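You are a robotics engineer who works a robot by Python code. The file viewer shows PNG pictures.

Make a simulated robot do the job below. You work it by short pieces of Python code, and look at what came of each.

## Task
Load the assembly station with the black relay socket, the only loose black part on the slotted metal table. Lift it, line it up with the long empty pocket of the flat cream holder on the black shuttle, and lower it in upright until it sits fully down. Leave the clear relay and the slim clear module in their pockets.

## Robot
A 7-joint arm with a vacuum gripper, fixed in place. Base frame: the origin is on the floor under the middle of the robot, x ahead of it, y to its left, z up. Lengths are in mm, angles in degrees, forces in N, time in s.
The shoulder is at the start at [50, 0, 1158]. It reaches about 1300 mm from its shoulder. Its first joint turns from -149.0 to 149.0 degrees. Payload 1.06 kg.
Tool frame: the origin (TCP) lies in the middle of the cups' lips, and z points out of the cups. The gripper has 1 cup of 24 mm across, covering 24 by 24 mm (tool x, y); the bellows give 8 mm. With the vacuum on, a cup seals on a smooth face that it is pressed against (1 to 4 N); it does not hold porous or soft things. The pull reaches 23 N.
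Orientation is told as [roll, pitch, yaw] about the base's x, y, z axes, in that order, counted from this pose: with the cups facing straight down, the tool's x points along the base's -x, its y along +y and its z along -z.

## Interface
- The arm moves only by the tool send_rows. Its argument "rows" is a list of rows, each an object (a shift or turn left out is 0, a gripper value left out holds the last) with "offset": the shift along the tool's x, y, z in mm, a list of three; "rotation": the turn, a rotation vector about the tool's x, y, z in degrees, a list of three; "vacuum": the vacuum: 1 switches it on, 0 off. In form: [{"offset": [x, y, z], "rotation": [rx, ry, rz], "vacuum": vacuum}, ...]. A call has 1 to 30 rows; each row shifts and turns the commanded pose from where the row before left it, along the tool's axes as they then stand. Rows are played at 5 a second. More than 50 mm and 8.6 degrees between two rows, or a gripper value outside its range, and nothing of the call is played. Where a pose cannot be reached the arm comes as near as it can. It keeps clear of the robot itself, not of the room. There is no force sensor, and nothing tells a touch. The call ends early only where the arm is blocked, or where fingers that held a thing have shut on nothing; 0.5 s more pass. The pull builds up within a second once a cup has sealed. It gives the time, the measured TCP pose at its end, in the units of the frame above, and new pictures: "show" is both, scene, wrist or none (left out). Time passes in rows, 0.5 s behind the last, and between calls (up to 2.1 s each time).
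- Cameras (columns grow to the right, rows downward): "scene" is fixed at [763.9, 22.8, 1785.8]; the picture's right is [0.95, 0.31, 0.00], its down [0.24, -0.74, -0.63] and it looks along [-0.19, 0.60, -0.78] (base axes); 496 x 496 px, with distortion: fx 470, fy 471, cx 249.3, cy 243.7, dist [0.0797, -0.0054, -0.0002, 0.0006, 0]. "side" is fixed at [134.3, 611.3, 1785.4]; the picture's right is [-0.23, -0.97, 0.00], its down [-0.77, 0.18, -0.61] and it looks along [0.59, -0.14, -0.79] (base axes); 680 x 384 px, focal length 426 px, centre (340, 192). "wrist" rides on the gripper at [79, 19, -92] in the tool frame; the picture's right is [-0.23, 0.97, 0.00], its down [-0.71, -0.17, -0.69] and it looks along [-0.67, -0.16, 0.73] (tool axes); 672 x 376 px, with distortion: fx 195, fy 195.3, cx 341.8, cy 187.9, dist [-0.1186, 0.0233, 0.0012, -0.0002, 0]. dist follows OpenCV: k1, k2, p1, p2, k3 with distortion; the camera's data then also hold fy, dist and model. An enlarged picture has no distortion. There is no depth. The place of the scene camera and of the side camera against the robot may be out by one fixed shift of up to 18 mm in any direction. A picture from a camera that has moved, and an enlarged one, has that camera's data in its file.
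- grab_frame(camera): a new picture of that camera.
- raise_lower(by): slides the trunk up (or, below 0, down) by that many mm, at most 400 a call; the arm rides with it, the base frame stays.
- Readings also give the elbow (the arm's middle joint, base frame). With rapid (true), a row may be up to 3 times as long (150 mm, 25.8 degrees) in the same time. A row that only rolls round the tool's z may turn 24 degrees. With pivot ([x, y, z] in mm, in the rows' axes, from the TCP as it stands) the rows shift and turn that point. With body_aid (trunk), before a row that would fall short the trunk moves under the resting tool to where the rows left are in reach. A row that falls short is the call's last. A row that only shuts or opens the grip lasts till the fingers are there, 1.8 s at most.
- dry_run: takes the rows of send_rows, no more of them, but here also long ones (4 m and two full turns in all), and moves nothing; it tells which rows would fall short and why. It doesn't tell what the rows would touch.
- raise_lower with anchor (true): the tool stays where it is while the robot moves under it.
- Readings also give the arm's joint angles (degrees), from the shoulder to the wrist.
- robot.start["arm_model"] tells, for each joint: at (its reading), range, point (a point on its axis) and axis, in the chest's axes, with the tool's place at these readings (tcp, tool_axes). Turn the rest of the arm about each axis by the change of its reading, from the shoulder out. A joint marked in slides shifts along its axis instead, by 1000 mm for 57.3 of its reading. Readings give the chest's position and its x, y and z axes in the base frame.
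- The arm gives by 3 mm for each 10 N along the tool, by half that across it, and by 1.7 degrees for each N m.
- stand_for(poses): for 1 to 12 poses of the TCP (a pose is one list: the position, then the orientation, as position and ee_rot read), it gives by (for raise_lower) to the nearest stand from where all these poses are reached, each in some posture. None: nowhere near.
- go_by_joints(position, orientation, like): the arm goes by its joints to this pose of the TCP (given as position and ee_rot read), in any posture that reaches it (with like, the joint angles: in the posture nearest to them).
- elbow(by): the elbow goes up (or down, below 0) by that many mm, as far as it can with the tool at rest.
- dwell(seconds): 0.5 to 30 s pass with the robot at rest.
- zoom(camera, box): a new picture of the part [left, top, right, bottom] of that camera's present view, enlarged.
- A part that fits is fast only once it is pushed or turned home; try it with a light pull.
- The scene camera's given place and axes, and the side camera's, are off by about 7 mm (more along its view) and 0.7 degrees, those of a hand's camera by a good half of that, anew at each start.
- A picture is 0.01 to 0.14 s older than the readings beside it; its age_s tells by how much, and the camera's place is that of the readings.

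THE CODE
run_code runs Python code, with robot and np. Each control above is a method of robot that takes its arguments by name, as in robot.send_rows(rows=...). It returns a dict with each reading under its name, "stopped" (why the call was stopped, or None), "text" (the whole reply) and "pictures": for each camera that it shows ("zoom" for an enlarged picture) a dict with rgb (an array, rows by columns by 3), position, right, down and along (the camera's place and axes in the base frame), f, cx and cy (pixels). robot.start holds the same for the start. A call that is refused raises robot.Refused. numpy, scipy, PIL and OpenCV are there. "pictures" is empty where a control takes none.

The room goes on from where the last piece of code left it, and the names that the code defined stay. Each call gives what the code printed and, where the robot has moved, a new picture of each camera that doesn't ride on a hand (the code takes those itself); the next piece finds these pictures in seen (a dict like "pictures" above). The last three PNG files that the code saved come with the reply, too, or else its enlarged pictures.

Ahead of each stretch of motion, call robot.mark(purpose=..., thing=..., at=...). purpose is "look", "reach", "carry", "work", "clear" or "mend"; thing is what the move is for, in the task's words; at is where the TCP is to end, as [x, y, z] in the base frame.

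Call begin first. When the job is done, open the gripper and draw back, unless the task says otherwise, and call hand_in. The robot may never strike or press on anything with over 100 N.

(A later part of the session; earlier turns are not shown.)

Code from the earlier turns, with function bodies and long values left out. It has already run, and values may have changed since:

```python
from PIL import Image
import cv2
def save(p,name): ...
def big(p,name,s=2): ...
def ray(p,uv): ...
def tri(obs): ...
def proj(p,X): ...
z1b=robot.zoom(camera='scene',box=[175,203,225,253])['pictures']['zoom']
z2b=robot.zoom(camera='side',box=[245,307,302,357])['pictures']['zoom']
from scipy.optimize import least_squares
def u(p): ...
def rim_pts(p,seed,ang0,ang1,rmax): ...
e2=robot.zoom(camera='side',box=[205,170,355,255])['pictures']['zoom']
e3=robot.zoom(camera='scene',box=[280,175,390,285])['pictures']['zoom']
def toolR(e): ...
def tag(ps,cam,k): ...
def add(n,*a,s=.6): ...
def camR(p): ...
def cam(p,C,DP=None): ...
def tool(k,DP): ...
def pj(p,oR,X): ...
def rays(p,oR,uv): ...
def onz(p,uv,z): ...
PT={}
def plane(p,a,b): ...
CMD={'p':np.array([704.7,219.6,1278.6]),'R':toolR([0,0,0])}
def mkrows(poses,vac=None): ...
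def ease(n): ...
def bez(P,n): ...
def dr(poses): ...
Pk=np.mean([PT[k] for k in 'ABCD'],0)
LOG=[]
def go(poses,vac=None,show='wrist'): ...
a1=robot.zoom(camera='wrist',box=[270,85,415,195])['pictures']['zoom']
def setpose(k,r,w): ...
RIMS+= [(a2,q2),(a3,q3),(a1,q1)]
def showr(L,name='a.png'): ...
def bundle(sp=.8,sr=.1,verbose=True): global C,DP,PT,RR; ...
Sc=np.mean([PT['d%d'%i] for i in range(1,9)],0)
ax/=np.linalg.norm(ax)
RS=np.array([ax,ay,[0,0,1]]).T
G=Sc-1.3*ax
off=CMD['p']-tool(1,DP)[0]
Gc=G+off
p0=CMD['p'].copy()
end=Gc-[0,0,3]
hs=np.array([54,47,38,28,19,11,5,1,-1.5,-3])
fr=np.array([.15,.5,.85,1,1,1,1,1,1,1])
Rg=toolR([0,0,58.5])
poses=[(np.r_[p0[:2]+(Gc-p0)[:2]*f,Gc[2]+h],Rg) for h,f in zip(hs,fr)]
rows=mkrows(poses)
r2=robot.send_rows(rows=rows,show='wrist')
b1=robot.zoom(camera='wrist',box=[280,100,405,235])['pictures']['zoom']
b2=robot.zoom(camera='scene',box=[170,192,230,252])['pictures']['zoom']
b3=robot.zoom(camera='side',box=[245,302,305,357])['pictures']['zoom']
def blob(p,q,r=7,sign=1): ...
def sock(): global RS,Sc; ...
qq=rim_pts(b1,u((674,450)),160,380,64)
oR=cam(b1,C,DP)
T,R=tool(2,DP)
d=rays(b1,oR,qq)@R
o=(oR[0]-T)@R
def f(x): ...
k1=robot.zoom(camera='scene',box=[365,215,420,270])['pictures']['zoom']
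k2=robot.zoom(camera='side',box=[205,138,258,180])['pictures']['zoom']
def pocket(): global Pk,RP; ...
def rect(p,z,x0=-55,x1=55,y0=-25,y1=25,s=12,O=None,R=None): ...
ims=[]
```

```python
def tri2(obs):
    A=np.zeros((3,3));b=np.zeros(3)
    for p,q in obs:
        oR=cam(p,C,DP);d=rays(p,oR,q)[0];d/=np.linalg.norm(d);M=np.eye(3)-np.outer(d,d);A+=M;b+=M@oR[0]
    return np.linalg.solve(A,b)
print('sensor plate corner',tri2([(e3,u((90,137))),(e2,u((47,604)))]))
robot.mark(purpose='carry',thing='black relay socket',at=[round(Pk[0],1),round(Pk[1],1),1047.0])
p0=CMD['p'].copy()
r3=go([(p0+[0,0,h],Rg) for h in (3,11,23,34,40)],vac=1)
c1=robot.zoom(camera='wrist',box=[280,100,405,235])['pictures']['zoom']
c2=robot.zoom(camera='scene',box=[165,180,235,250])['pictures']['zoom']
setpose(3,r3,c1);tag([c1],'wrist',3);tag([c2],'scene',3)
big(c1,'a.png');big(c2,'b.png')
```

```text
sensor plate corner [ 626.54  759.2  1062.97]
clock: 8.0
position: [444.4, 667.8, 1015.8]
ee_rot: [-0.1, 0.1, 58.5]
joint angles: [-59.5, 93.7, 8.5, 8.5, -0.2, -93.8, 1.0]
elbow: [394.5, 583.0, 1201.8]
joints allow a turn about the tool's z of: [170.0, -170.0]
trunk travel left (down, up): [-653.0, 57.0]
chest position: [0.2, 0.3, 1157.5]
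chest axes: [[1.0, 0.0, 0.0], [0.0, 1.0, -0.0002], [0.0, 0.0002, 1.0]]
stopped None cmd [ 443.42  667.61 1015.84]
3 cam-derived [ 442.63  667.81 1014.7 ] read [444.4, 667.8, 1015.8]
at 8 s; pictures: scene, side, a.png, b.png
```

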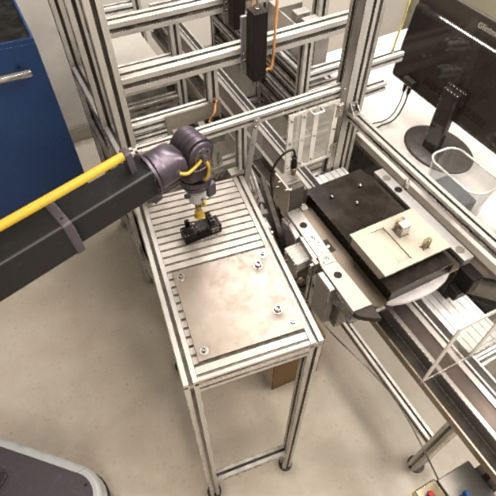

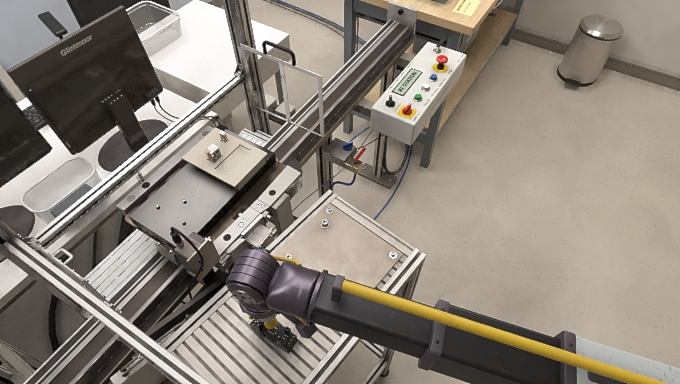

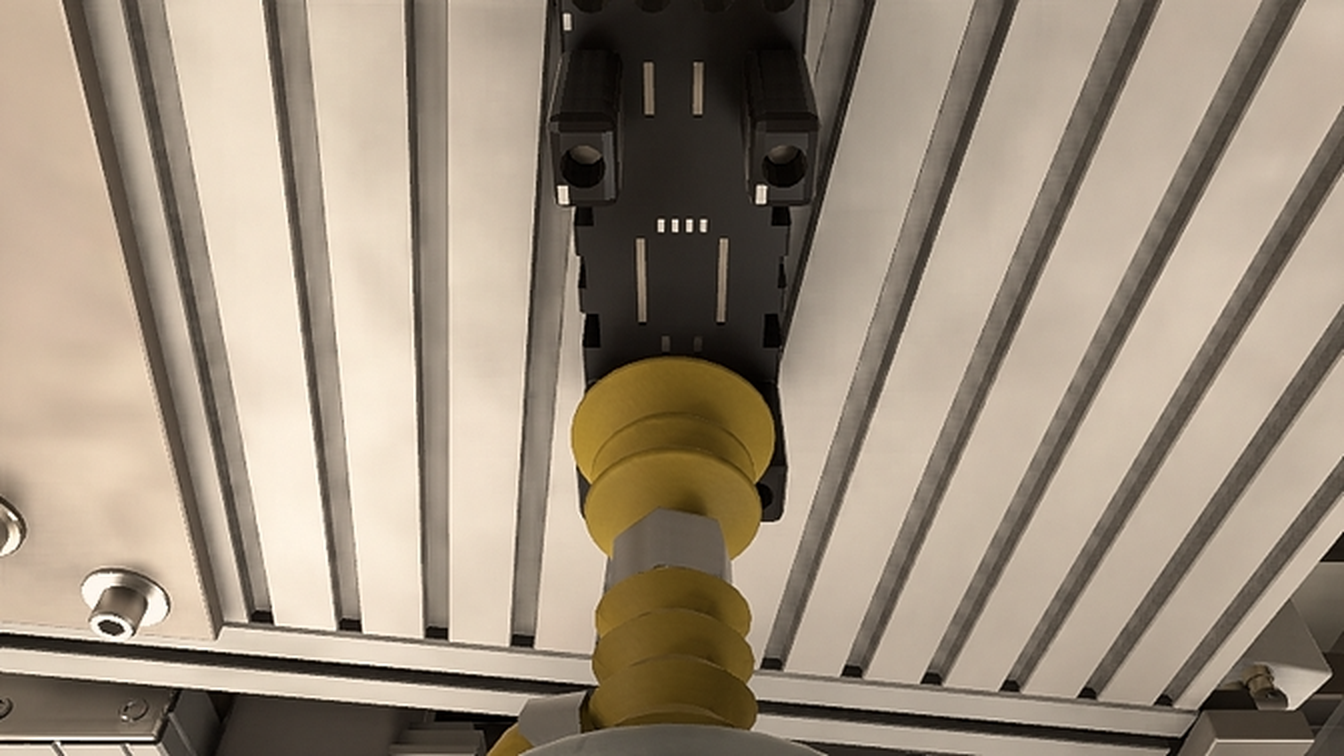

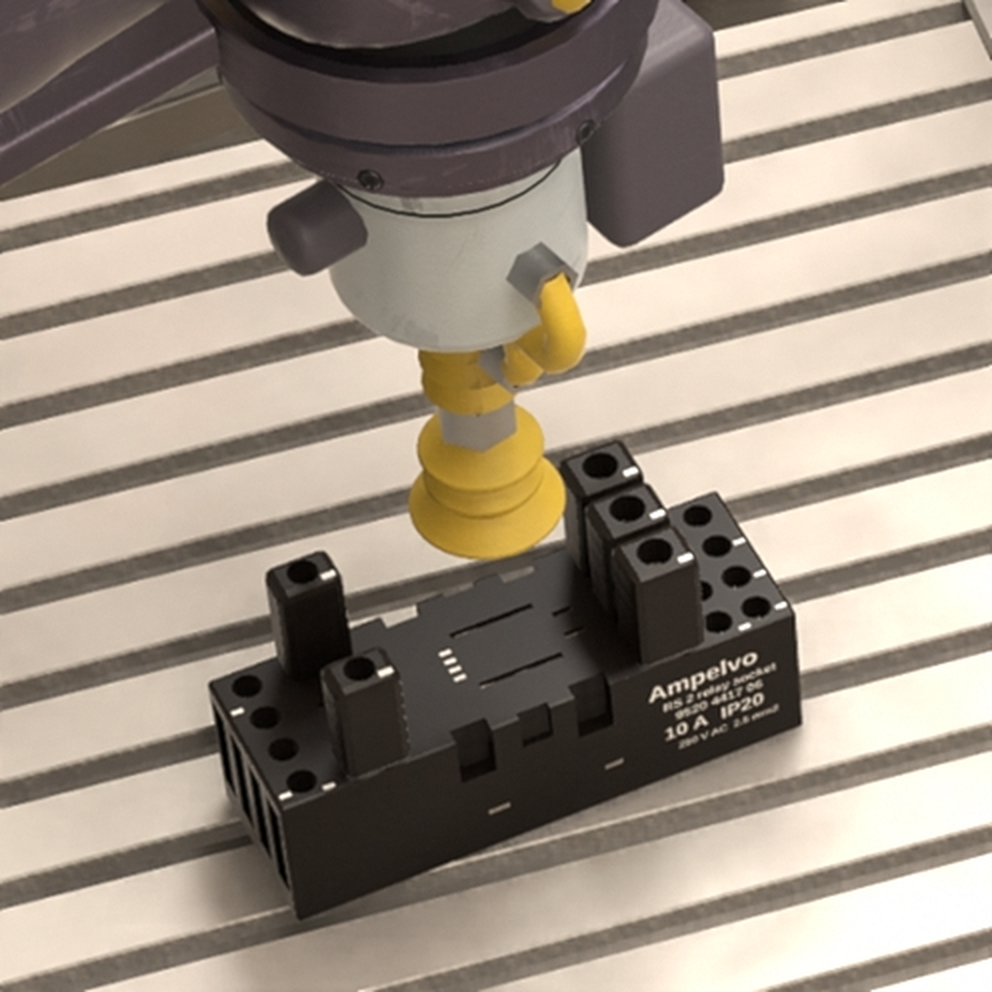

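```python
for k,q in {'t2':(583,166),'t1':(785,166),'m2':(563,195),'m1':(761.5,194.5),'w4':(661,225.5),'w1':(703.5,225.5),'n3':(567,21.5),'bolt4':(112,626)}.items(): add(k,c1,q,s=.8)
RIMS+=[(c2,rim_pts(c2,u((487,503)),-20,200,48)),(c1,rim_pts(c1,u((673,436)),165,375,62))]
SD=bundle();sock();pocket()
for k in (1,2,3): print('tool in socket',k,(tool(k,DP)[0]-Sc)@RS,'cmd-fit',LOG[k-1][0]['p']-tool(k,DP)[0])
im,xs,ys=rect(c1,0,-30,25,-18,18,20,Sc,RS); im=np.clip(im.astype(float)*2.2,0,255).astype(np.uint8)
cv2.circle(im,(int((-.9+30)*20),360),240,(255,0,0),1)
Image.fromarray(im).save('a.png')
print(r2.keys())
```

```text
cost 79.6 C
 [[ -1.56 -10.58 -17.18  -0.26   0.47   0.14]
 [  6.2   -6.47  -8.11  -0.04  -0.07  -0.08]
 [ -0.26   2.72  -6.67  -0.15  -0.09  -0.17]] 
rim dr [0.54 0.55 0.39 0.46 0.2  0.61 0.54 0.73] DP {0: array([-0.22,  0.45,  0.  ,  0.06,  0.03,  0.03]), 1: array([-0.18,  0.67, -0.87,  0.05, -0.03, -0.05]), 2: array([-0.34, -0.29,  0.26, -0.01, -0.01, -0.  ]), 3: array([ 0.93, -0.83,  0.3 , -0.01, -0.03,  0.03])}
scene 0 8 rms 0.64 []; side 0 8 rms 0.59 []; wrist 0 7 rms 0.64 []; scene 0 28 rms 0.44 []; side 0 29 rms 0.47 []; wrist 0 8 rms 0.31 []; side 0 10 rms 0.49 []; scene 0 8 rms 0.33 []; wrist 0 2 rms 0.23 []; side 0 1 rms 0.24 []; side 0 2 rms 0.65 []; scene 0 1 rms 0.09 []; wrist 1 17 rms 0.36 []; wrist 1 2 rms 0.3 []; wrist 1 10 rms 0.53 []; wrist 1 4 rms 0.57 []; scene 1 4 rms 0.37 []; wrist 1 1 rms 0.23 []; wrist 2 14 rms 0.4 []; wrist 3 8 rms 0.31 []; 
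rim [0.04, 0.1, 0.28, 0.27, 0.16, 0.2, 0.23, 0.19]
socket [442.84 667.95 978.48] 45.293540017941446
pocket [ 862.67  704.73 1024.74] -44.828073256223234
tool in socket 1 [ -7.97 -18.86  57.18] cmd-fit [1.42 0.61 0.28]
tool in socket 2 [-0.12 -0.73 -2.48] cmd-fit [ 0.15  0.26 -0.16]
tool in socket 3 [-0.18 -1.2  36.52] cmd-fit [-0.14  0.63  0.84]
dict_keys(['stopped', 'text', 'clock', 'position', 'ee_rot', 'joint angles', 'elbow', "joints allow a turn about the tool's z of", 'trunk travel left (down, up)', 'chest position', 'chest axes', 'pictures'])
at 8 s; pictures: a.png
```

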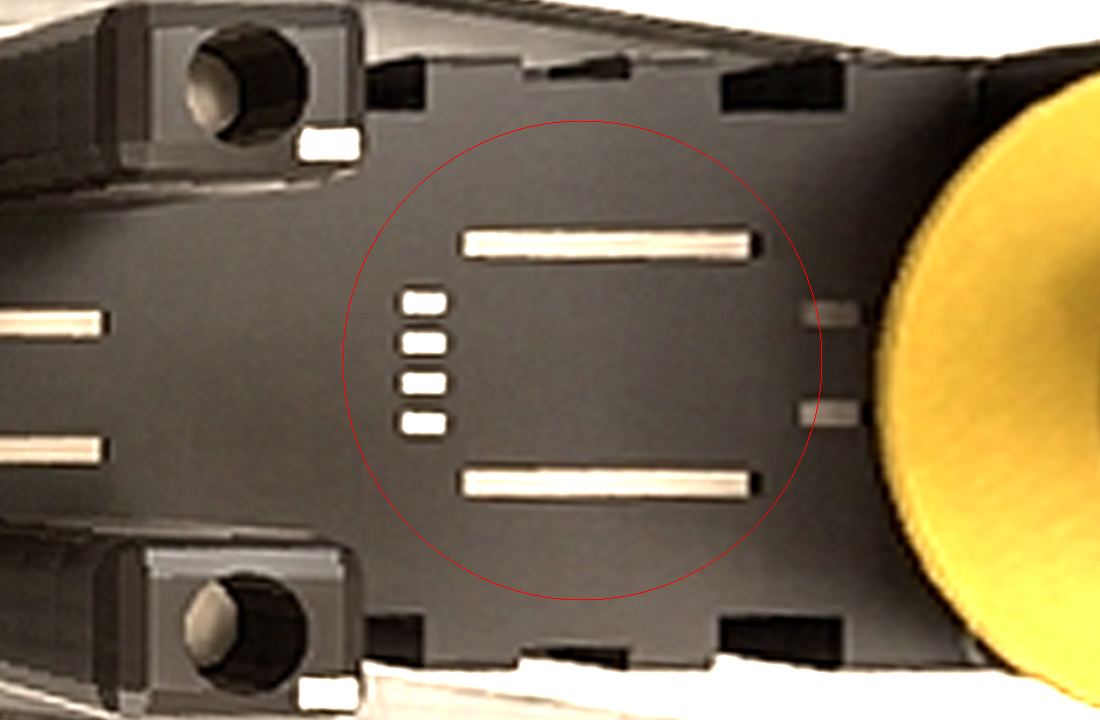

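```python
p0=CMD['p'].copy(); sh=RS@np.array([2.4,.95,0]); zd=978.4
hs=[33,24,14,6,0,-4,-6.5,-7.3,-7.3,-7.3,-7.3]; fr=[.3,.8]+[1]*9
poses=[(np.r_[(p0+sh*f)[:2],zd+h],Rg) for h,f in zip(hs,fr)]
robot.mark(purpose='mend',thing='black relay socket',at=poses[-1][0].round(1).tolist())
r4=go(poses,vac=1)
d1=robot.zoom(camera='wrist',box=[280,100,405,235])['pictures']['zoom']
d2=robot.zoom(camera='scene',box=[170,192,230,252])['pictures']['zoom']
setpose(4,r4,d1);tag([d1],'wrist',4);tag([d2],'scene',4)
big(d1,'a.png');big(d2,'b.png')
```

```text
clock: 10.3
position: [444.9, 669.2, 971.5]
ee_rot: [0.0, 0.0, 58.5]
joint angles: [-59.5, 90.6, 8.5, 8.5, -0.1, -90.6, 1.1]
elbow: [391.9, 581.3, 1166.0]
joints allow a turn about the tool's z of: [170.0, -170.0]
trunk travel left (down, up): [-653.0, 57.0]
chest position: [-0.0, -0.0, 1157.5]
chest axes: [[1.0, 0.0, 0.0002], [0.0, 1.0, 0.0001], [-0.0002, -0.0001, 1.0]]
stopped None cmd [444.44 669.99 971.1 ]
4 cam-derived [443.88 670.03 972.8 ] read [444.9, 669.2, 971.5]
at 10 s; pictures: scene, side, a.png, b.png
```

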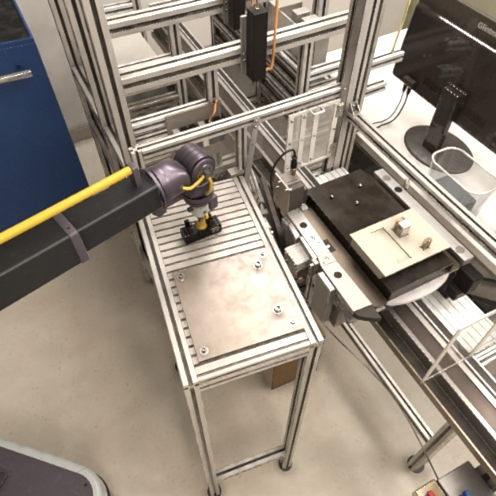

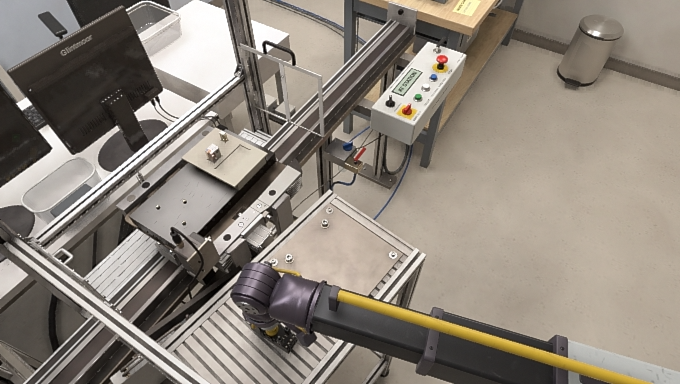

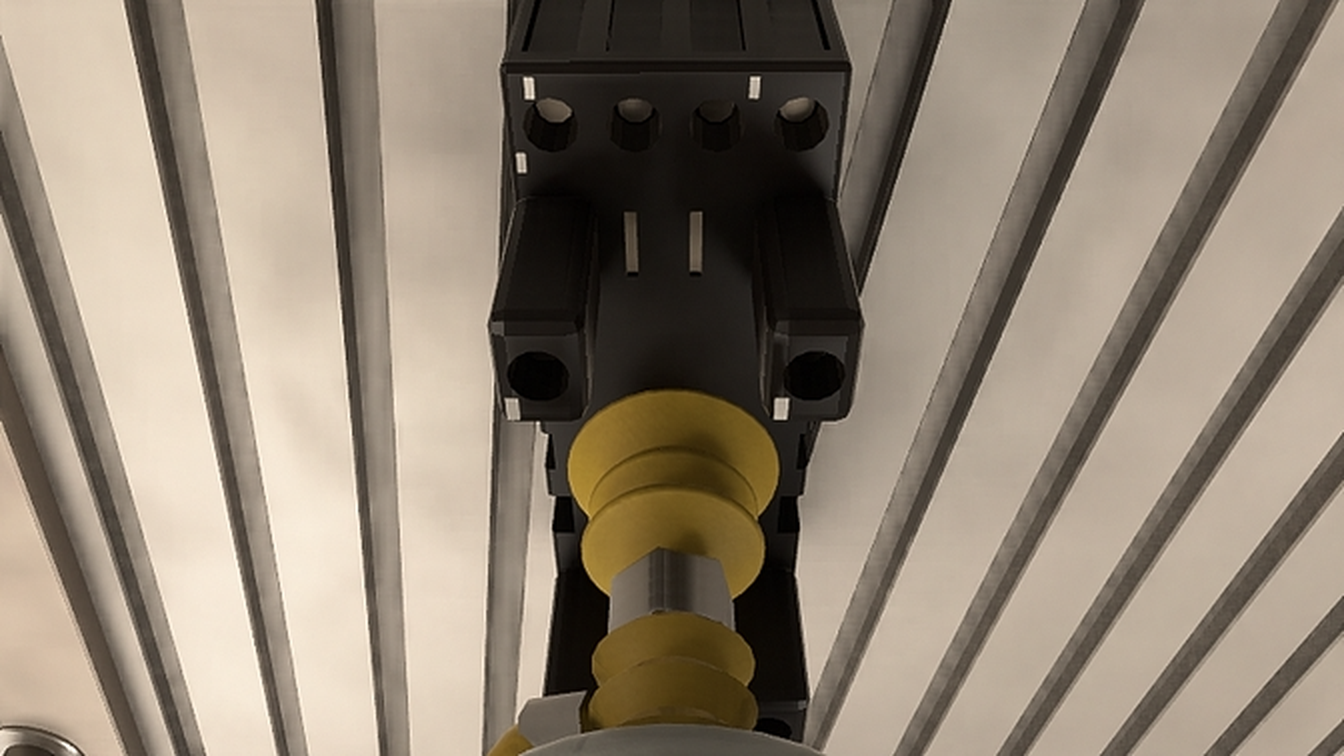

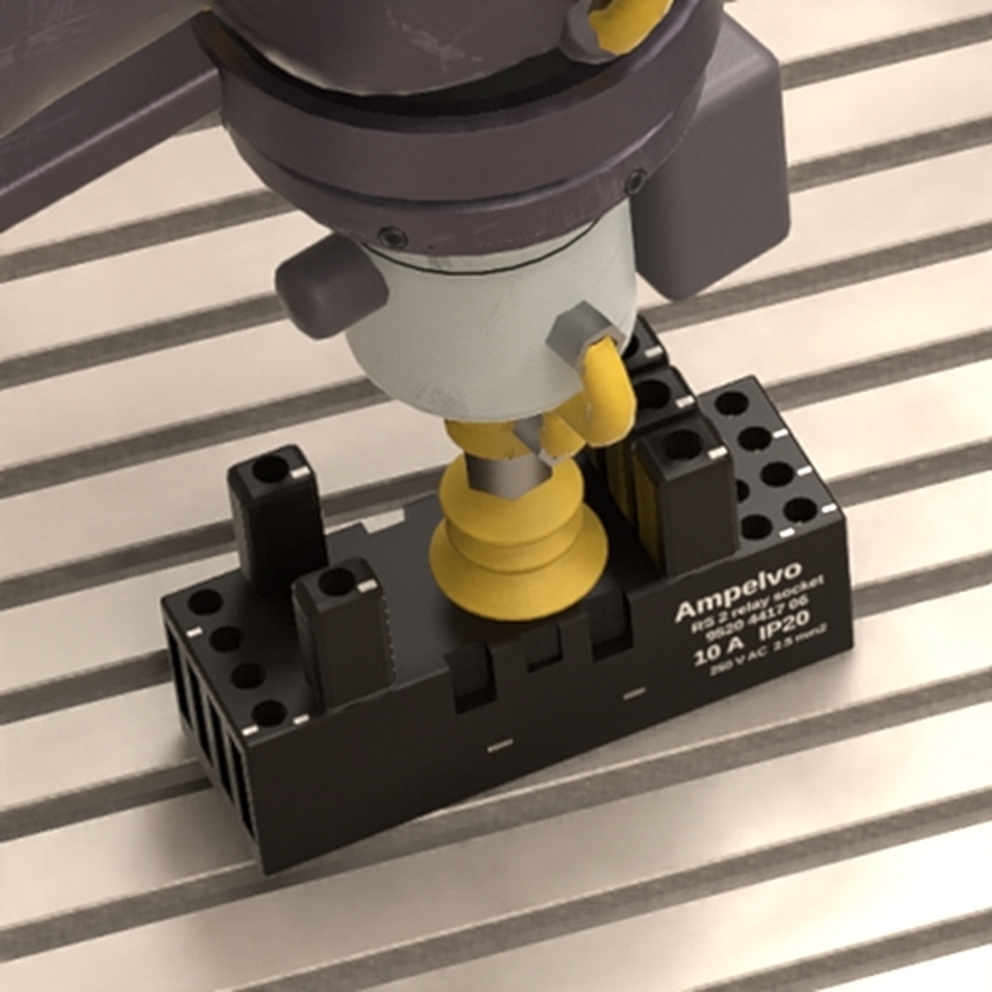

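```python
for k,q in {'d4':(550,124),'d3':(634,124),'d2':(718,124),'d1':(801,123),'t2':(538,376),'t1':(813,376),'m2':(513,409),'m1':(781,409),'n1':(530,88),'n2':(755,87),'n3':(521,163)}.items(): add(k,d1,q,s=.8)
SD=bundle();sock();pocket()
for k in (1,2,3,4): print('tool in socket',k,(tool(k,DP)[0]-Sc)@RS,'cmd-fit',LOG[k-1][0]['p']-tool(k,DP)[0])
def rimz(p,seed,rm):
    qq=rim_pts(p,u(seed),165,375,rm)
    oR=cam(p,C,DP);T,R=tool(p['k'],DP);d=rays(p,oR,qq)@R;o=(oR[0]-T)@R
    def f(x):
        P=o+d*((x[0]-o[2])/d[:,2])[:,None];return np.hypot(P[:,0],P[:,1])-x[1]
    return least_squares(f,[0,12],loss='soft_l1',f_scale=.1).x
print(rimz(d1,(673,470),66),rimz(c1,(673,436),62))
```

```text
cost 81.1 C
 [[ -1.55 -10.67 -17.47  -0.25   0.47   0.13]
 [  6.26  -6.51  -8.48  -0.04  -0.08  -0.07]
 [ -0.29   2.72  -6.7   -0.15  -0.08  -0.16]] 
rim dr [0.55 0.55 0.39 0.46 0.21 0.61 0.54 0.73] DP {0: array([-0.24,  0.49,  0.06,  0.06,  0.04,  0.03]), 1: array([-0.33,  0.87, -0.8 ,  0.05, -0.03, -0.05]), 2: array([-0.51, -0.09,  0.33, -0.01, -0.01, -0.  ]), 3: array([ 0.78, -0.62,  0.37, -0.01, -0.03,  0.03]), 4: array([ 0.4 , -0.52, -0.22,  0.01, -0.  ,  0.  ])}
scene 0 8 rms 0.64 []; side 0 8 rms 0.59 []; wrist 0 7 rms 0.64 []; scene 0 28 rms 0.45 []; side 0 29 rms 0.5 []; wrist 0 8 rms 0.31 []; side 0 10 rms 0.5 []; scene 0 8 rms 0.33 []; wrist 0 2 rms 0.23 []; side 0 1 rms 0.24 []; side 0 2 rms 0.65 []; scene 0 1 rms 0.09 []; wrist 1 17 rms 0.36 []; wrist 1 2 rms 0.3 []; wrist 1 10 rms 0.53 []; wrist 1 4 rms 0.57 []; scene 1 4 rms 0.36 []; wrist 1 1 rms 0.23 []; wrist 2 14 rms 0.35 []; wrist 3 8 rms 0.31 []; wrist 4 11 rms 0.27 []; 
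rim [0.04, 0.1, 0.28, 0.26, 0.16, 0.2, 0.23, 0.19]
socket [442.68 668.16 978.53] 45.302885447197475
pocket [ 862.68  705.   1024.76] -44.82611075636201
tool in socket 1 [ -7.98 -18.88  57.21] cmd-fit [1.57 0.41 0.2 ]
tool in socket 2 [-0.13 -0.73 -2.47] cmd-fit [ 0.32  0.05 -0.23]
tool in socket 3 [-0.18 -1.21 36.54] cmd-fit [0.01 0.42 0.77]
tool in socket 4 [ 2.08 -0.19 -5.95] cmd-fit [ 0.16  0.48 -1.48]
[-6.04 12.85] [-0.01 12.67]
at 10 s; pictures: none, as the robot has not moved
```

```python
robot.mark(purpose='carry',thing='black relay socket',at=[round(Pk[0],1),round(Pk[1],1),1047.0])
p0=CMD['p'].copy()
r5=go([(p0+[0,0,h],Rg) for h in (3,10,20,29,34)],vac=1)
f1=robot.zoom(camera='wrist',box=[280,85,405,220])['pictures']['zoom']
f2=robot.zoom(camera='scene',box=[168,188,230,250])['pictures']['zoom']
setpose(5,r5,f1);tag([f1],'wrist',5);tag([f2],'scene',5)
big(f1,'a.png');big(f2,'b.png')
```

```text
clock: 11.7
position: [445.3, 669.4, 1005.3]
ee_rot: [-0.1, 0.1, 58.5]
joint angles: [-59.5, 93.0, 8.5, 8.5, -0.2, -93.0, 1.1]
elbow: [392.9, 582.1, 1192.9]
joints allow a turn about the tool's z of: [170.0, -170.0]
trunk travel left (down, up): [-653.0, 57.0]
chest position: [0.2, 0.3, 1157.5]
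chest axes: [[1.0, 0.0, 0.0], [0.0, 1.0, -0.0001], [0.0, 0.0001, 1.0]]
stopped None cmd [ 444.44  669.99 1005.1 ]
5 cam-derived [ 443.73  668.71 1005.  ] read [445.3, 669.4, 1005.3]
at 12 s; pictures: scene, side, a.png, b.png
```

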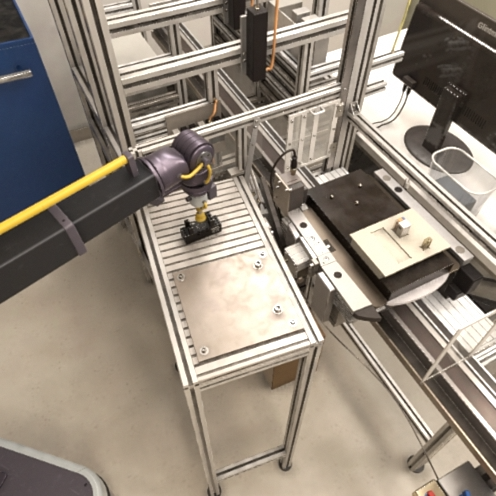

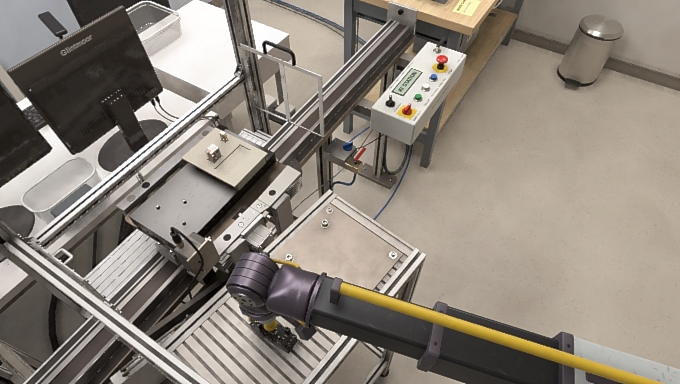

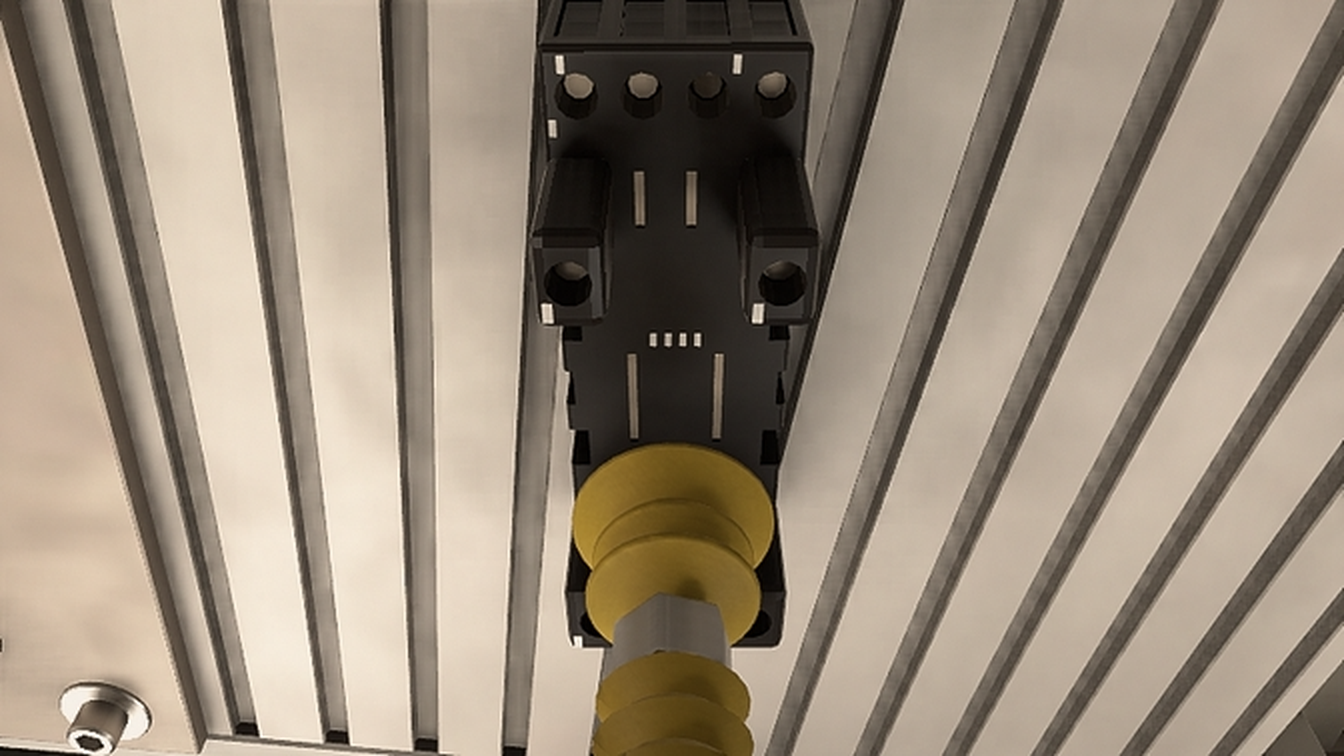

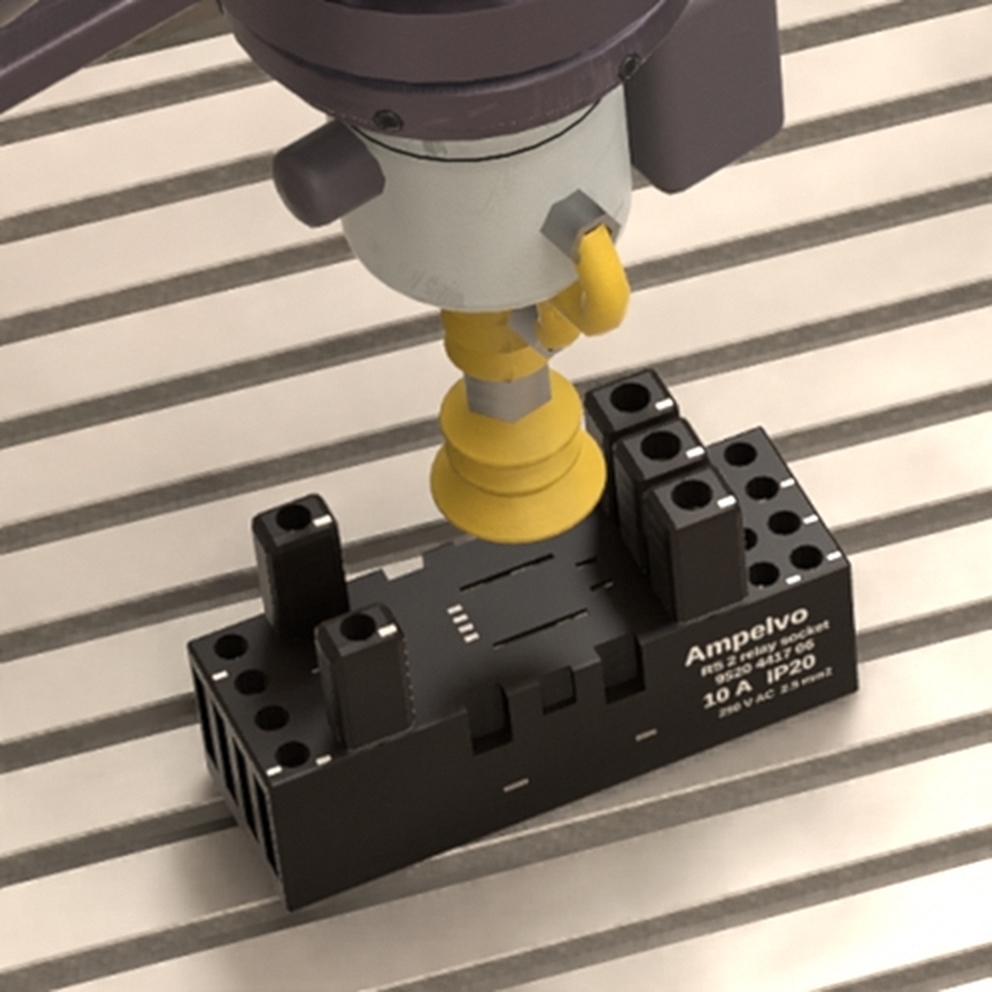

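```python
for k,q in {'d4':(576,96),'d3':(642,96),'d2':(709,96),'d1':(775,95),'t2':(567,285),'t1':(783,284),'m2':(547,313.5),'m1':(758,313.5),'n1':(560,64),'n2':(737.5,63.5),'n3':(552.5,129),'w4':(653,340),'w1':(697.5,339.5),'bolt4':(91,741)}.items(): add(k,f1,q,s=.8)
SD=bundle();sock();pocket()
for k in (1,2,3,4,5): print('tool in socket',k,(tool(k,DP)[0]-Sc)@RS,'cmd-fit',LOG[k-1][0]['p']-tool(k,DP)[0], np.degrees(np.arctan2(*(RS.T@tool(k,DP)[1][:,0])[1::-1])))
f3=robot.zoom(camera='wrist',box=[315,108,372,172])['pictures']['zoom'];tag([f3],'wrist',5)
f4=robot.zoom(camera='scene',box=[175,203,225,253])['pictures']['zoom'];tag([f4],'scene',5)
A_=cv2.cvtColor(z1b['rgb'],cv2.COLOR_RGB2GRAY).astype(np.float32)[260:440,40:480];B_=cv2.cvtColor(f4['rgb'],cv2.COLOR_RGB2GRAY).astype(np.float32)[260:440,40:480]
print('socket shift px',cv2.phaseCorrelate(A_,B_,cv2.createHanningWindow(A_.shape[::-1],cv2.CV_32F)))
ims=[]
for p in (a1,z2b):
    im,xs,ys=rect(p,0,-35,25,-17,17,20,Sc,RS); im=(255*(im/255.)**.6).astype(np.uint8)
    for x in range(-35,25,5): cv2.line(im,((x+35)*20,330),((x+35)*20,350),(255,0,0),1);cv2.putText(im,str(x),((x+35)*20+2,345),0,.4,(255,255,0))
    ims.append(im)
Image.fromarray(np.vstack(ims)).save('a.png')
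Image.fromarray(cv2.resize((255*(f3['rgb']/255.)**.6).astype(np.uint8),None,fx=2,fy=2,interpolation=cv2.INTER_CUBIC)).save('b.png')
print(mkrows([(CMD['p'],CMD['R'])],1))
```

```text
cost 82.2 C
 [[ -1.52 -10.71 -17.49  -0.25   0.46   0.14]
 [  6.24  -6.49  -8.46  -0.04  -0.08  -0.08]
 [ -0.28   2.7   -6.7   -0.15  -0.08  -0.17]] 
rim dr [0.55 0.55 0.39 0.46 0.21 0.61 0.54 0.73] DP {0: array([-0.24,  0.49,  0.05,  0.06,  0.04,  0.03]), 1: array([-0.34,  0.84, -0.83,  0.05, -0.02, -0.06]), 2: array([-0.53, -0.13,  0.33, -0.01, -0.01, -0.01]), 3: array([ 0.77, -0.65,  0.34, -0.01, -0.01,  0.04]), 4: array([ 0.38, -0.56, -0.22,  0.01, -0.01,  0.  ]), 5: array([ 0.06,  0.11,  0.04,  0.  , -0.03,  0.  ])}
scene 0 8 rms 0.64 []; side 0 8 rms 0.6 []; wrist 0 7 rms 0.64 []; scene 0 28 rms 0.44 []; side 0 29 rms 0.51 []; wrist 0 8 rms 0.31 []; side 0 10 rms 0.5 []; scene 0 8 rms 0.34 []; wrist 0 2 rms 0.23 []; side 0 1 rms 0.24 []; side 0 2 rms 0.65 []; scene 0 1 rms 0.09 []; wrist 1 17 rms 0.36 []; wrist 1 2 rms 0.3 []; wrist 1 10 rms 0.53 []; wrist 1 4 rms 0.6 []; scene 1 4 rms 0.37 []; wrist 1 1 rms 0.23 []; wrist 2 14 rms 0.36 []; wrist 3 8 rms 0.27 []; wrist 4 11 rms 0.26 []; wrist 5 14 rms 0.25 []; 
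rim [0.04, 0.1, 0.28, 0.26, 0.16, 0.2, 0.23, 0.19]
socket [442.67 668.13 978.5 ] 45.30327014048028
pocket [ 862.68  704.98 1024.71] -44.823894743628074
tool in socket 1 [ -7.98 -18.87  57.21] cmd-fit [1.59 0.44 0.23] -166.85905265349598
tool in socket 2 [-0.14 -0.72 -2.44] cmd-fit [ 0.34  0.09 -0.22] -166.80836442644906
tool in socket 3 [-0.17 -1.2  36.53] cmd-fit [0.02 0.45 0.8 ] -166.76797623448758
tool in socket 4 [ 2.07 -0.19 -5.92] cmd-fit [ 0.18  0.52 -1.48] -166.8023430164118
tool in socket 5 [ 1.27 -0.31 26.54] cmd-fit [0.65 1.17 0.06] -166.79874996854633
socket shift px ((-0.1516633680811026, 0.06359163960401304), 0.8653476818696952)
[{'offset': [0.0, 0.0, 0.0], 'rotation': [0.0, 0.0, 0.0], 'vacuum': 1}]
at 12 s; pictures: a.png, b.png
```

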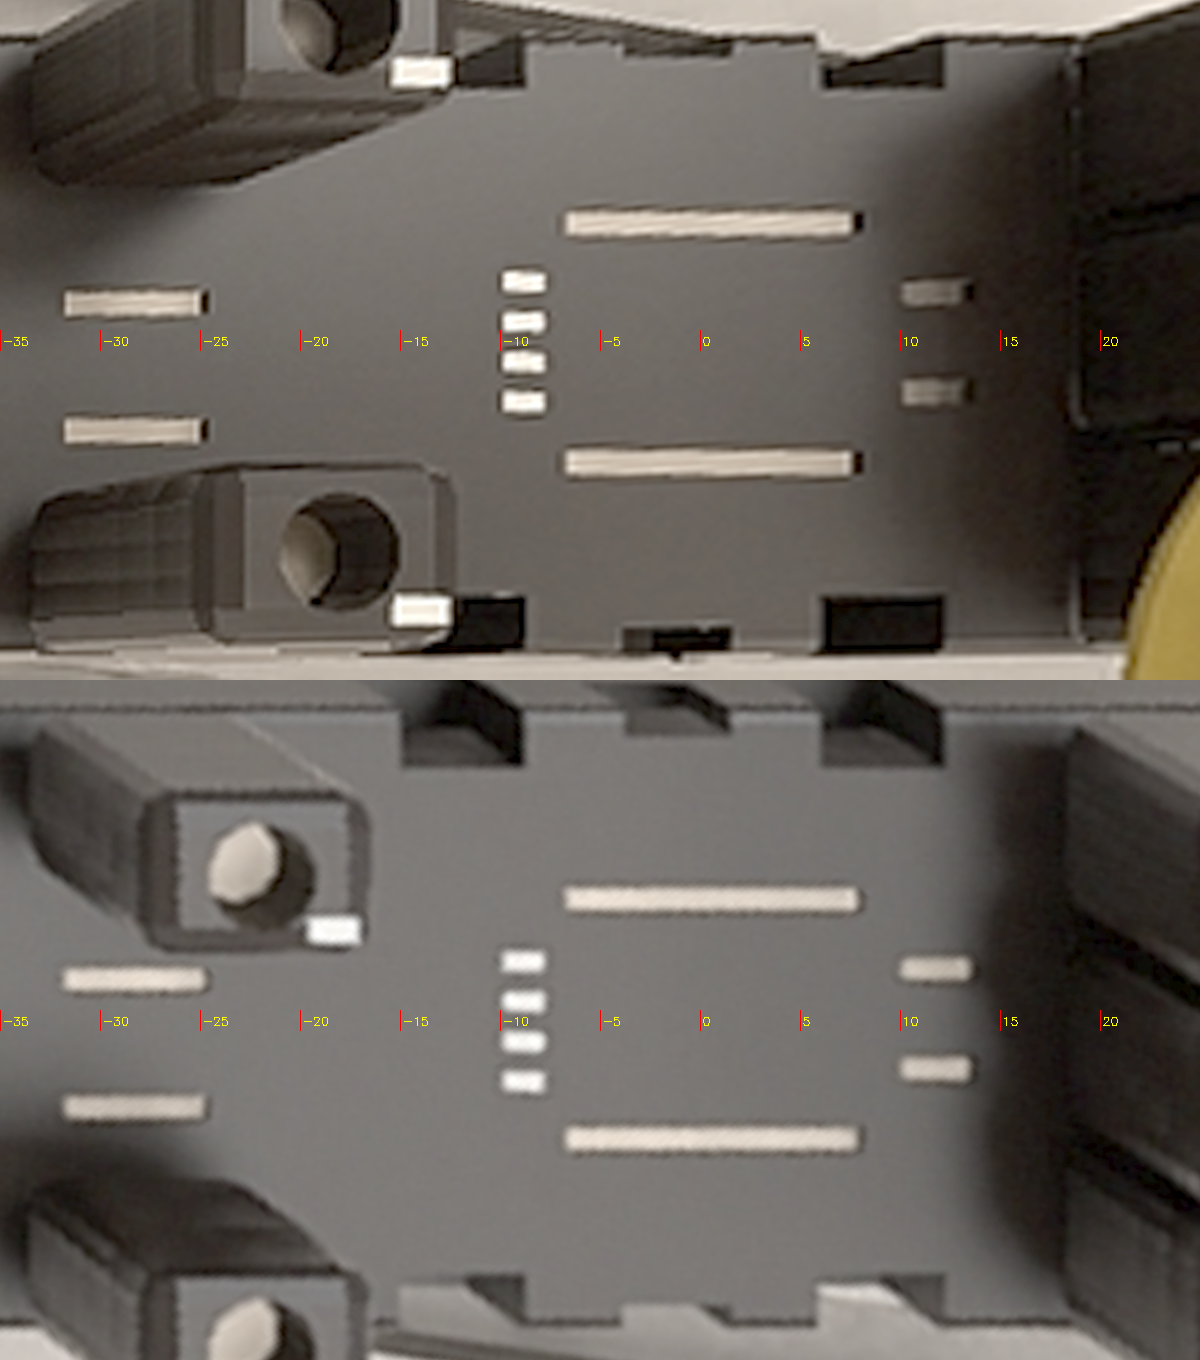

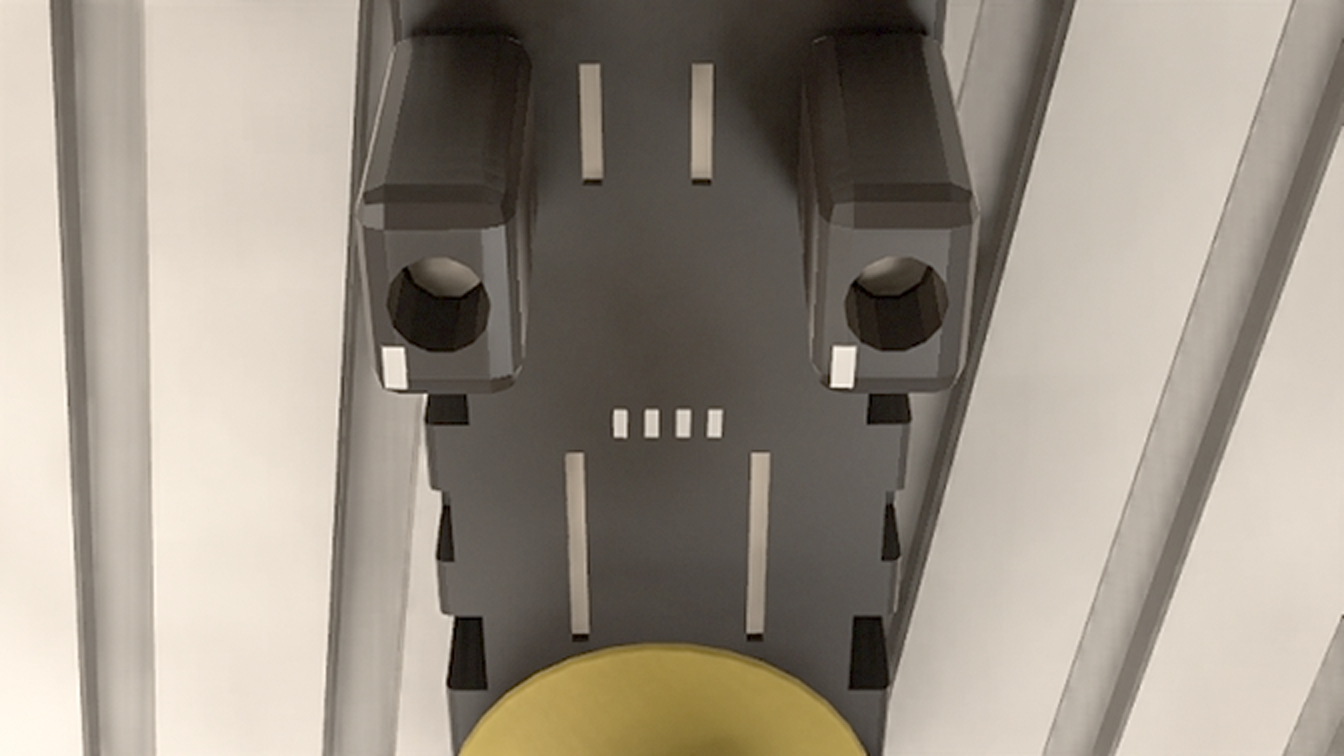

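```python
BOX=[(-6.8,8.1,5.4,6.6),(10,13.65,1.9,3.1),(-31.8,-24.6,2.6,3.8),(-15,-8.7,12.65,30),(6,12.2,12.65,30),(-3.9,1.5,14.2,30),(-50,50,15,40),(18.5,50,0,40),(-34,-22.8,7,40)]
def bad(x,y):
    y=np.abs(y);b=np.zeros(x.shape,bool)
    for a in BOX: b|=(x>a[0])&(x<a[1])&(y>=a[2])&(y<a[3])
    return b
rng=np.random.default_rng(0)
def pok(cx,cy,yaw,N,r,s):
    e=rng.normal(0,s,(40,2));a=np.radians(yaw+180)+np.arange(N)*2*np.pi/N
    return (~bad(cx+e[:,:1]+r*np.cos(a),cy+e[:,1:]+r*np.sin(a)).any(1)).mean()
Hs=[(N,12*f) for N in (4,6,8,12,16,24,64) for f in (.7,.75,.8,.85,.9,.95,1)]
W=np.array([(1-.6*pok(-.14,-.72,13.2,N,r,.15))*(1-pok(2.07,-.19,13.2,N,r,.15)) for N,r in Hs]);W/=W.sum()
out=[]
for cx in np.arange(-10,6,.6):
    for yaw in (-10,-5,0,3,5,8,13.2,18,22.5,30):
        out.append((sum(w*pok(cx,0,yaw,N,r,.35) for w,(N,r) in zip(W,Hs) if w>.002),cx,yaw))
print(np.array(sorted(out)[::-1][:15]))
```

```text
[[ 0.59 -0.4   0.  ]
 [ 0.59 -1.    0.  ]
 [ 0.56 -1.6   0.  ]
 [ 0.56  0.2   0.  ]
 [ 0.55  2.    0.  ]
 [ 0.55  0.8   0.  ]
 [ 0.54  1.4   0.  ]
 [ 0.54  2.6   0.  ]
 [ 0.53 -1.   30.  ]
 [ 0.53 -0.4   3.  ]
 [ 0.53  0.8   3.  ]
 [ 0.52  0.2   3.  ]
 [ 0.52 -0.4  30.  ]
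 [ 0.52 -2.2   0.  ]
 [ 0.52 -1.    3.  ]]
at 12 s; pictures: none, as the robot has not moved
```

```python
p0=CMD['p'].copy(); tgt=Sc+RS@np.array([2.6,0,0])+[.26,.35,0]; print(tgt-p0)
hs=[23,15,7,1.5,-1.5,-3.5,-5.5,-8,-10.3,-10.3,-10.3,-10.3,-10.3]; fr=[.25,.7]+[1]*11
poses=[(np.r_[(p0+(tgt-p0)*f)[:2],Sc[2]+h],toolR([0,0,58.5-13.2*f])) for h,f in zip(hs,fr)]
Rg=poses[-1][1]
rows=mkrows(poses,1)
for r in rows[:3]: r['vacuum']=0
robot.mark(purpose='mend',thing='black relay socket',at=poses[-1][0].round(1).tolist())
r6=robot.send_rows(rows=rows,show='wrist');CMD['p'],CMD['R']=poses[-1];LOG.append((dict(CMD),r6));print(r6['text'],r6['stopped'],CMD['p'])
i1=robot.zoom(camera='wrist',box=[280,85,405,220])['pictures']['zoom']
i2=robot.zoom(camera='scene',box=[170,192,230,252])['pictures']['zoom']
setpose(6,r6,i1);tag([i1],'wrist',6);tag([i2],'scene',6)
big(i1,'a.png');big(i2,'b.png')
```

```text
[  0.32   0.35 -26.6 ]
clock: 14.4
position: [444.7, 670.3, 972.2]
ee_rot: [-0.2, 0.1, 45.1]
joint angles: [-59.6, 90.4, 8.6, 8.6, -0.1, -90.6, 14.5]
elbow: [394.9, 585.3, 1163.6]
joints allow a turn about the tool's z of: [150.0, -180.0]
trunk travel left (down, up): [-653.0, 57.0]
chest position: [-0.0, -0.1, 1157.5]
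chest axes: [[1.0, 0.0, 0.0002], [0.0, 1.0, 0.0002], [-0.0002, -0.0002, 1.0]] None [444.76 670.33 968.2 ]
6 cam-derived [445.04 670.11 971.53] read [444.7, 670.3, 972.2]
at 14 s; pictures: scene, side, a.png, b.png
```

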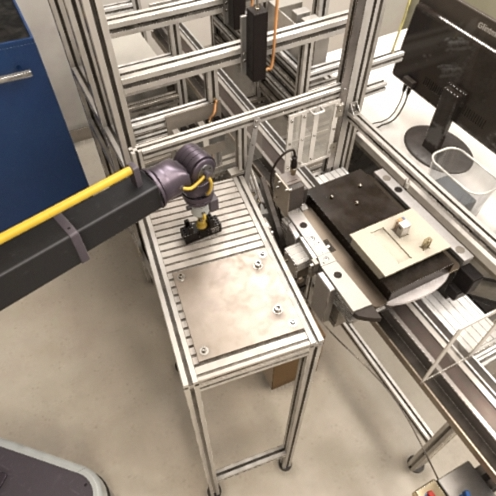

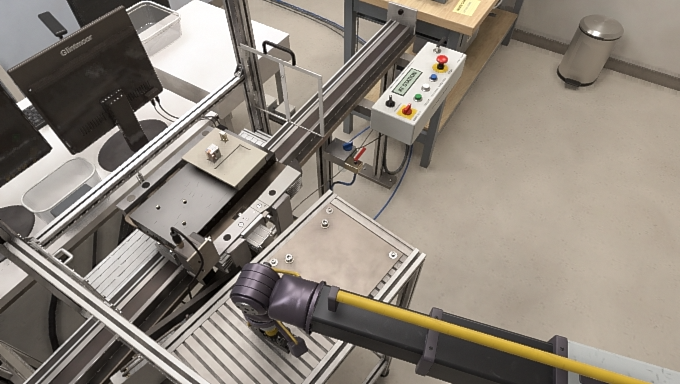

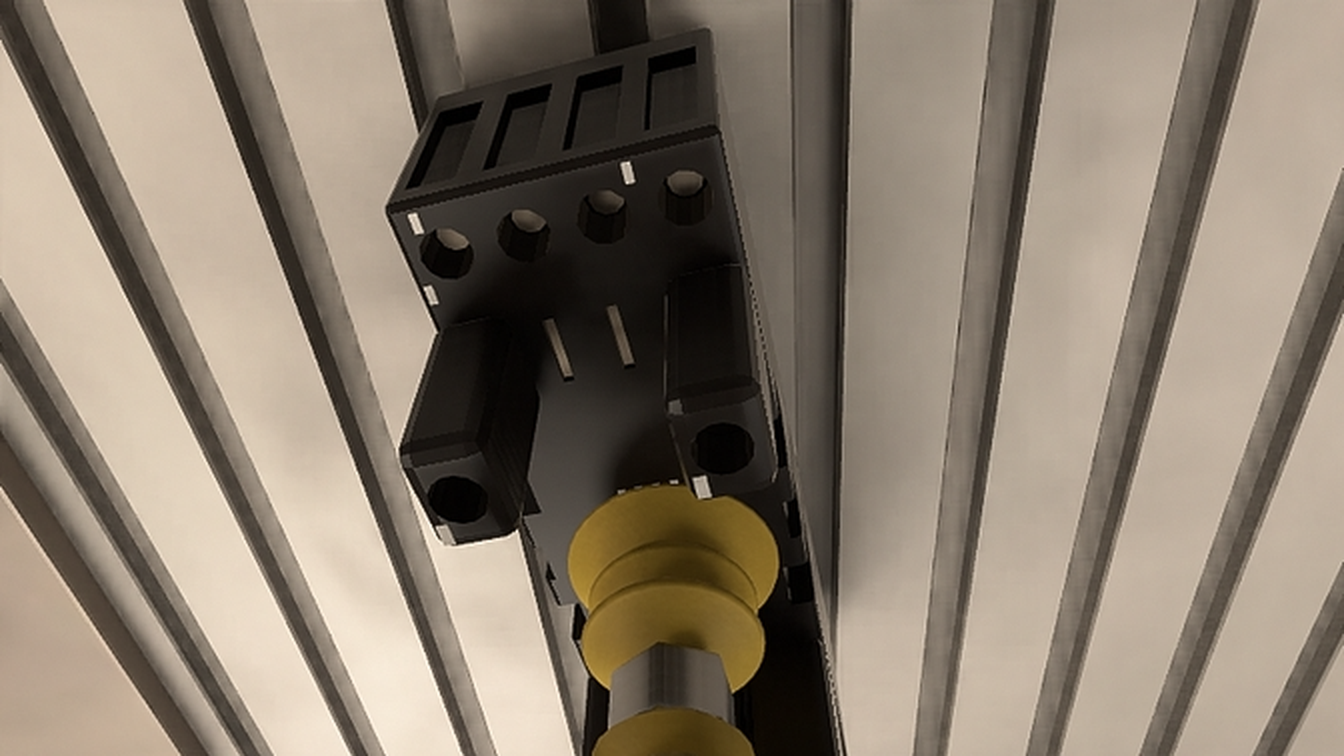

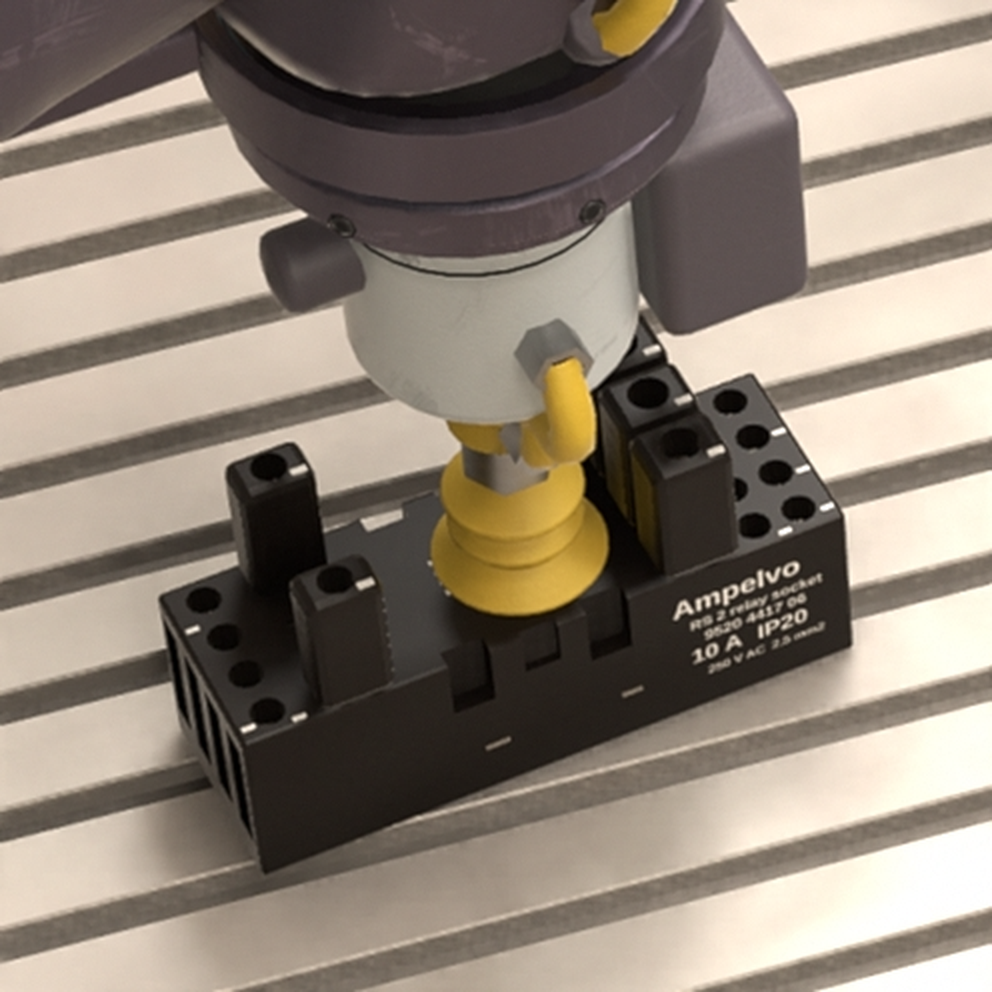

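```python
robot.mark(purpose='carry',thing='black relay socket',at=[round(Pk[0],1),round(Pk[1],1),1047.0])
p0=CMD['p'].copy()
r7=go([(p0+[0,0,h],Rg) for h in (3,7,12,18,23)],vac=1)
j1=robot.zoom(camera='wrist',box=[280,80,405,215])['pictures']['zoom']
j2=robot.zoom(camera='scene',box=[170,192,230,252])['pictures']['zoom']
setpose(7,r7,j1);tag([j1],'wrist',7);tag([j2],'scene',7)
big(j1,'a.png');big(j2,'b.png')
```

```text
clock: 15.8
position: [444.5, 672.3, 991.0]
ee_rot: [-0.2, 0.2, 45.1]
joint angles: [-59.6, 91.9, 8.6, 8.6, -0.2, -92.1, 14.5]
elbow: [393.3, 587.7, 1179.5]
joints allow a turn about the tool's z of: [150.0, -180.0]
trunk travel left (down, up): [-653.0, 57.0]
chest position: [0.2, 0.4, 1157.5]
chest axes: [[1.0, 0.0, 0.0], [0.0, 1.0, -0.0002], [0.0, 0.0002, 1.0]]
stopped None cmd [444.76 670.33 991.2 ]
7 cam-derived [445.22 670.19 990.59] read [444.5, 672.3, 991.0]
at 16 s; pictures: scene, side, a.png, b.png
```

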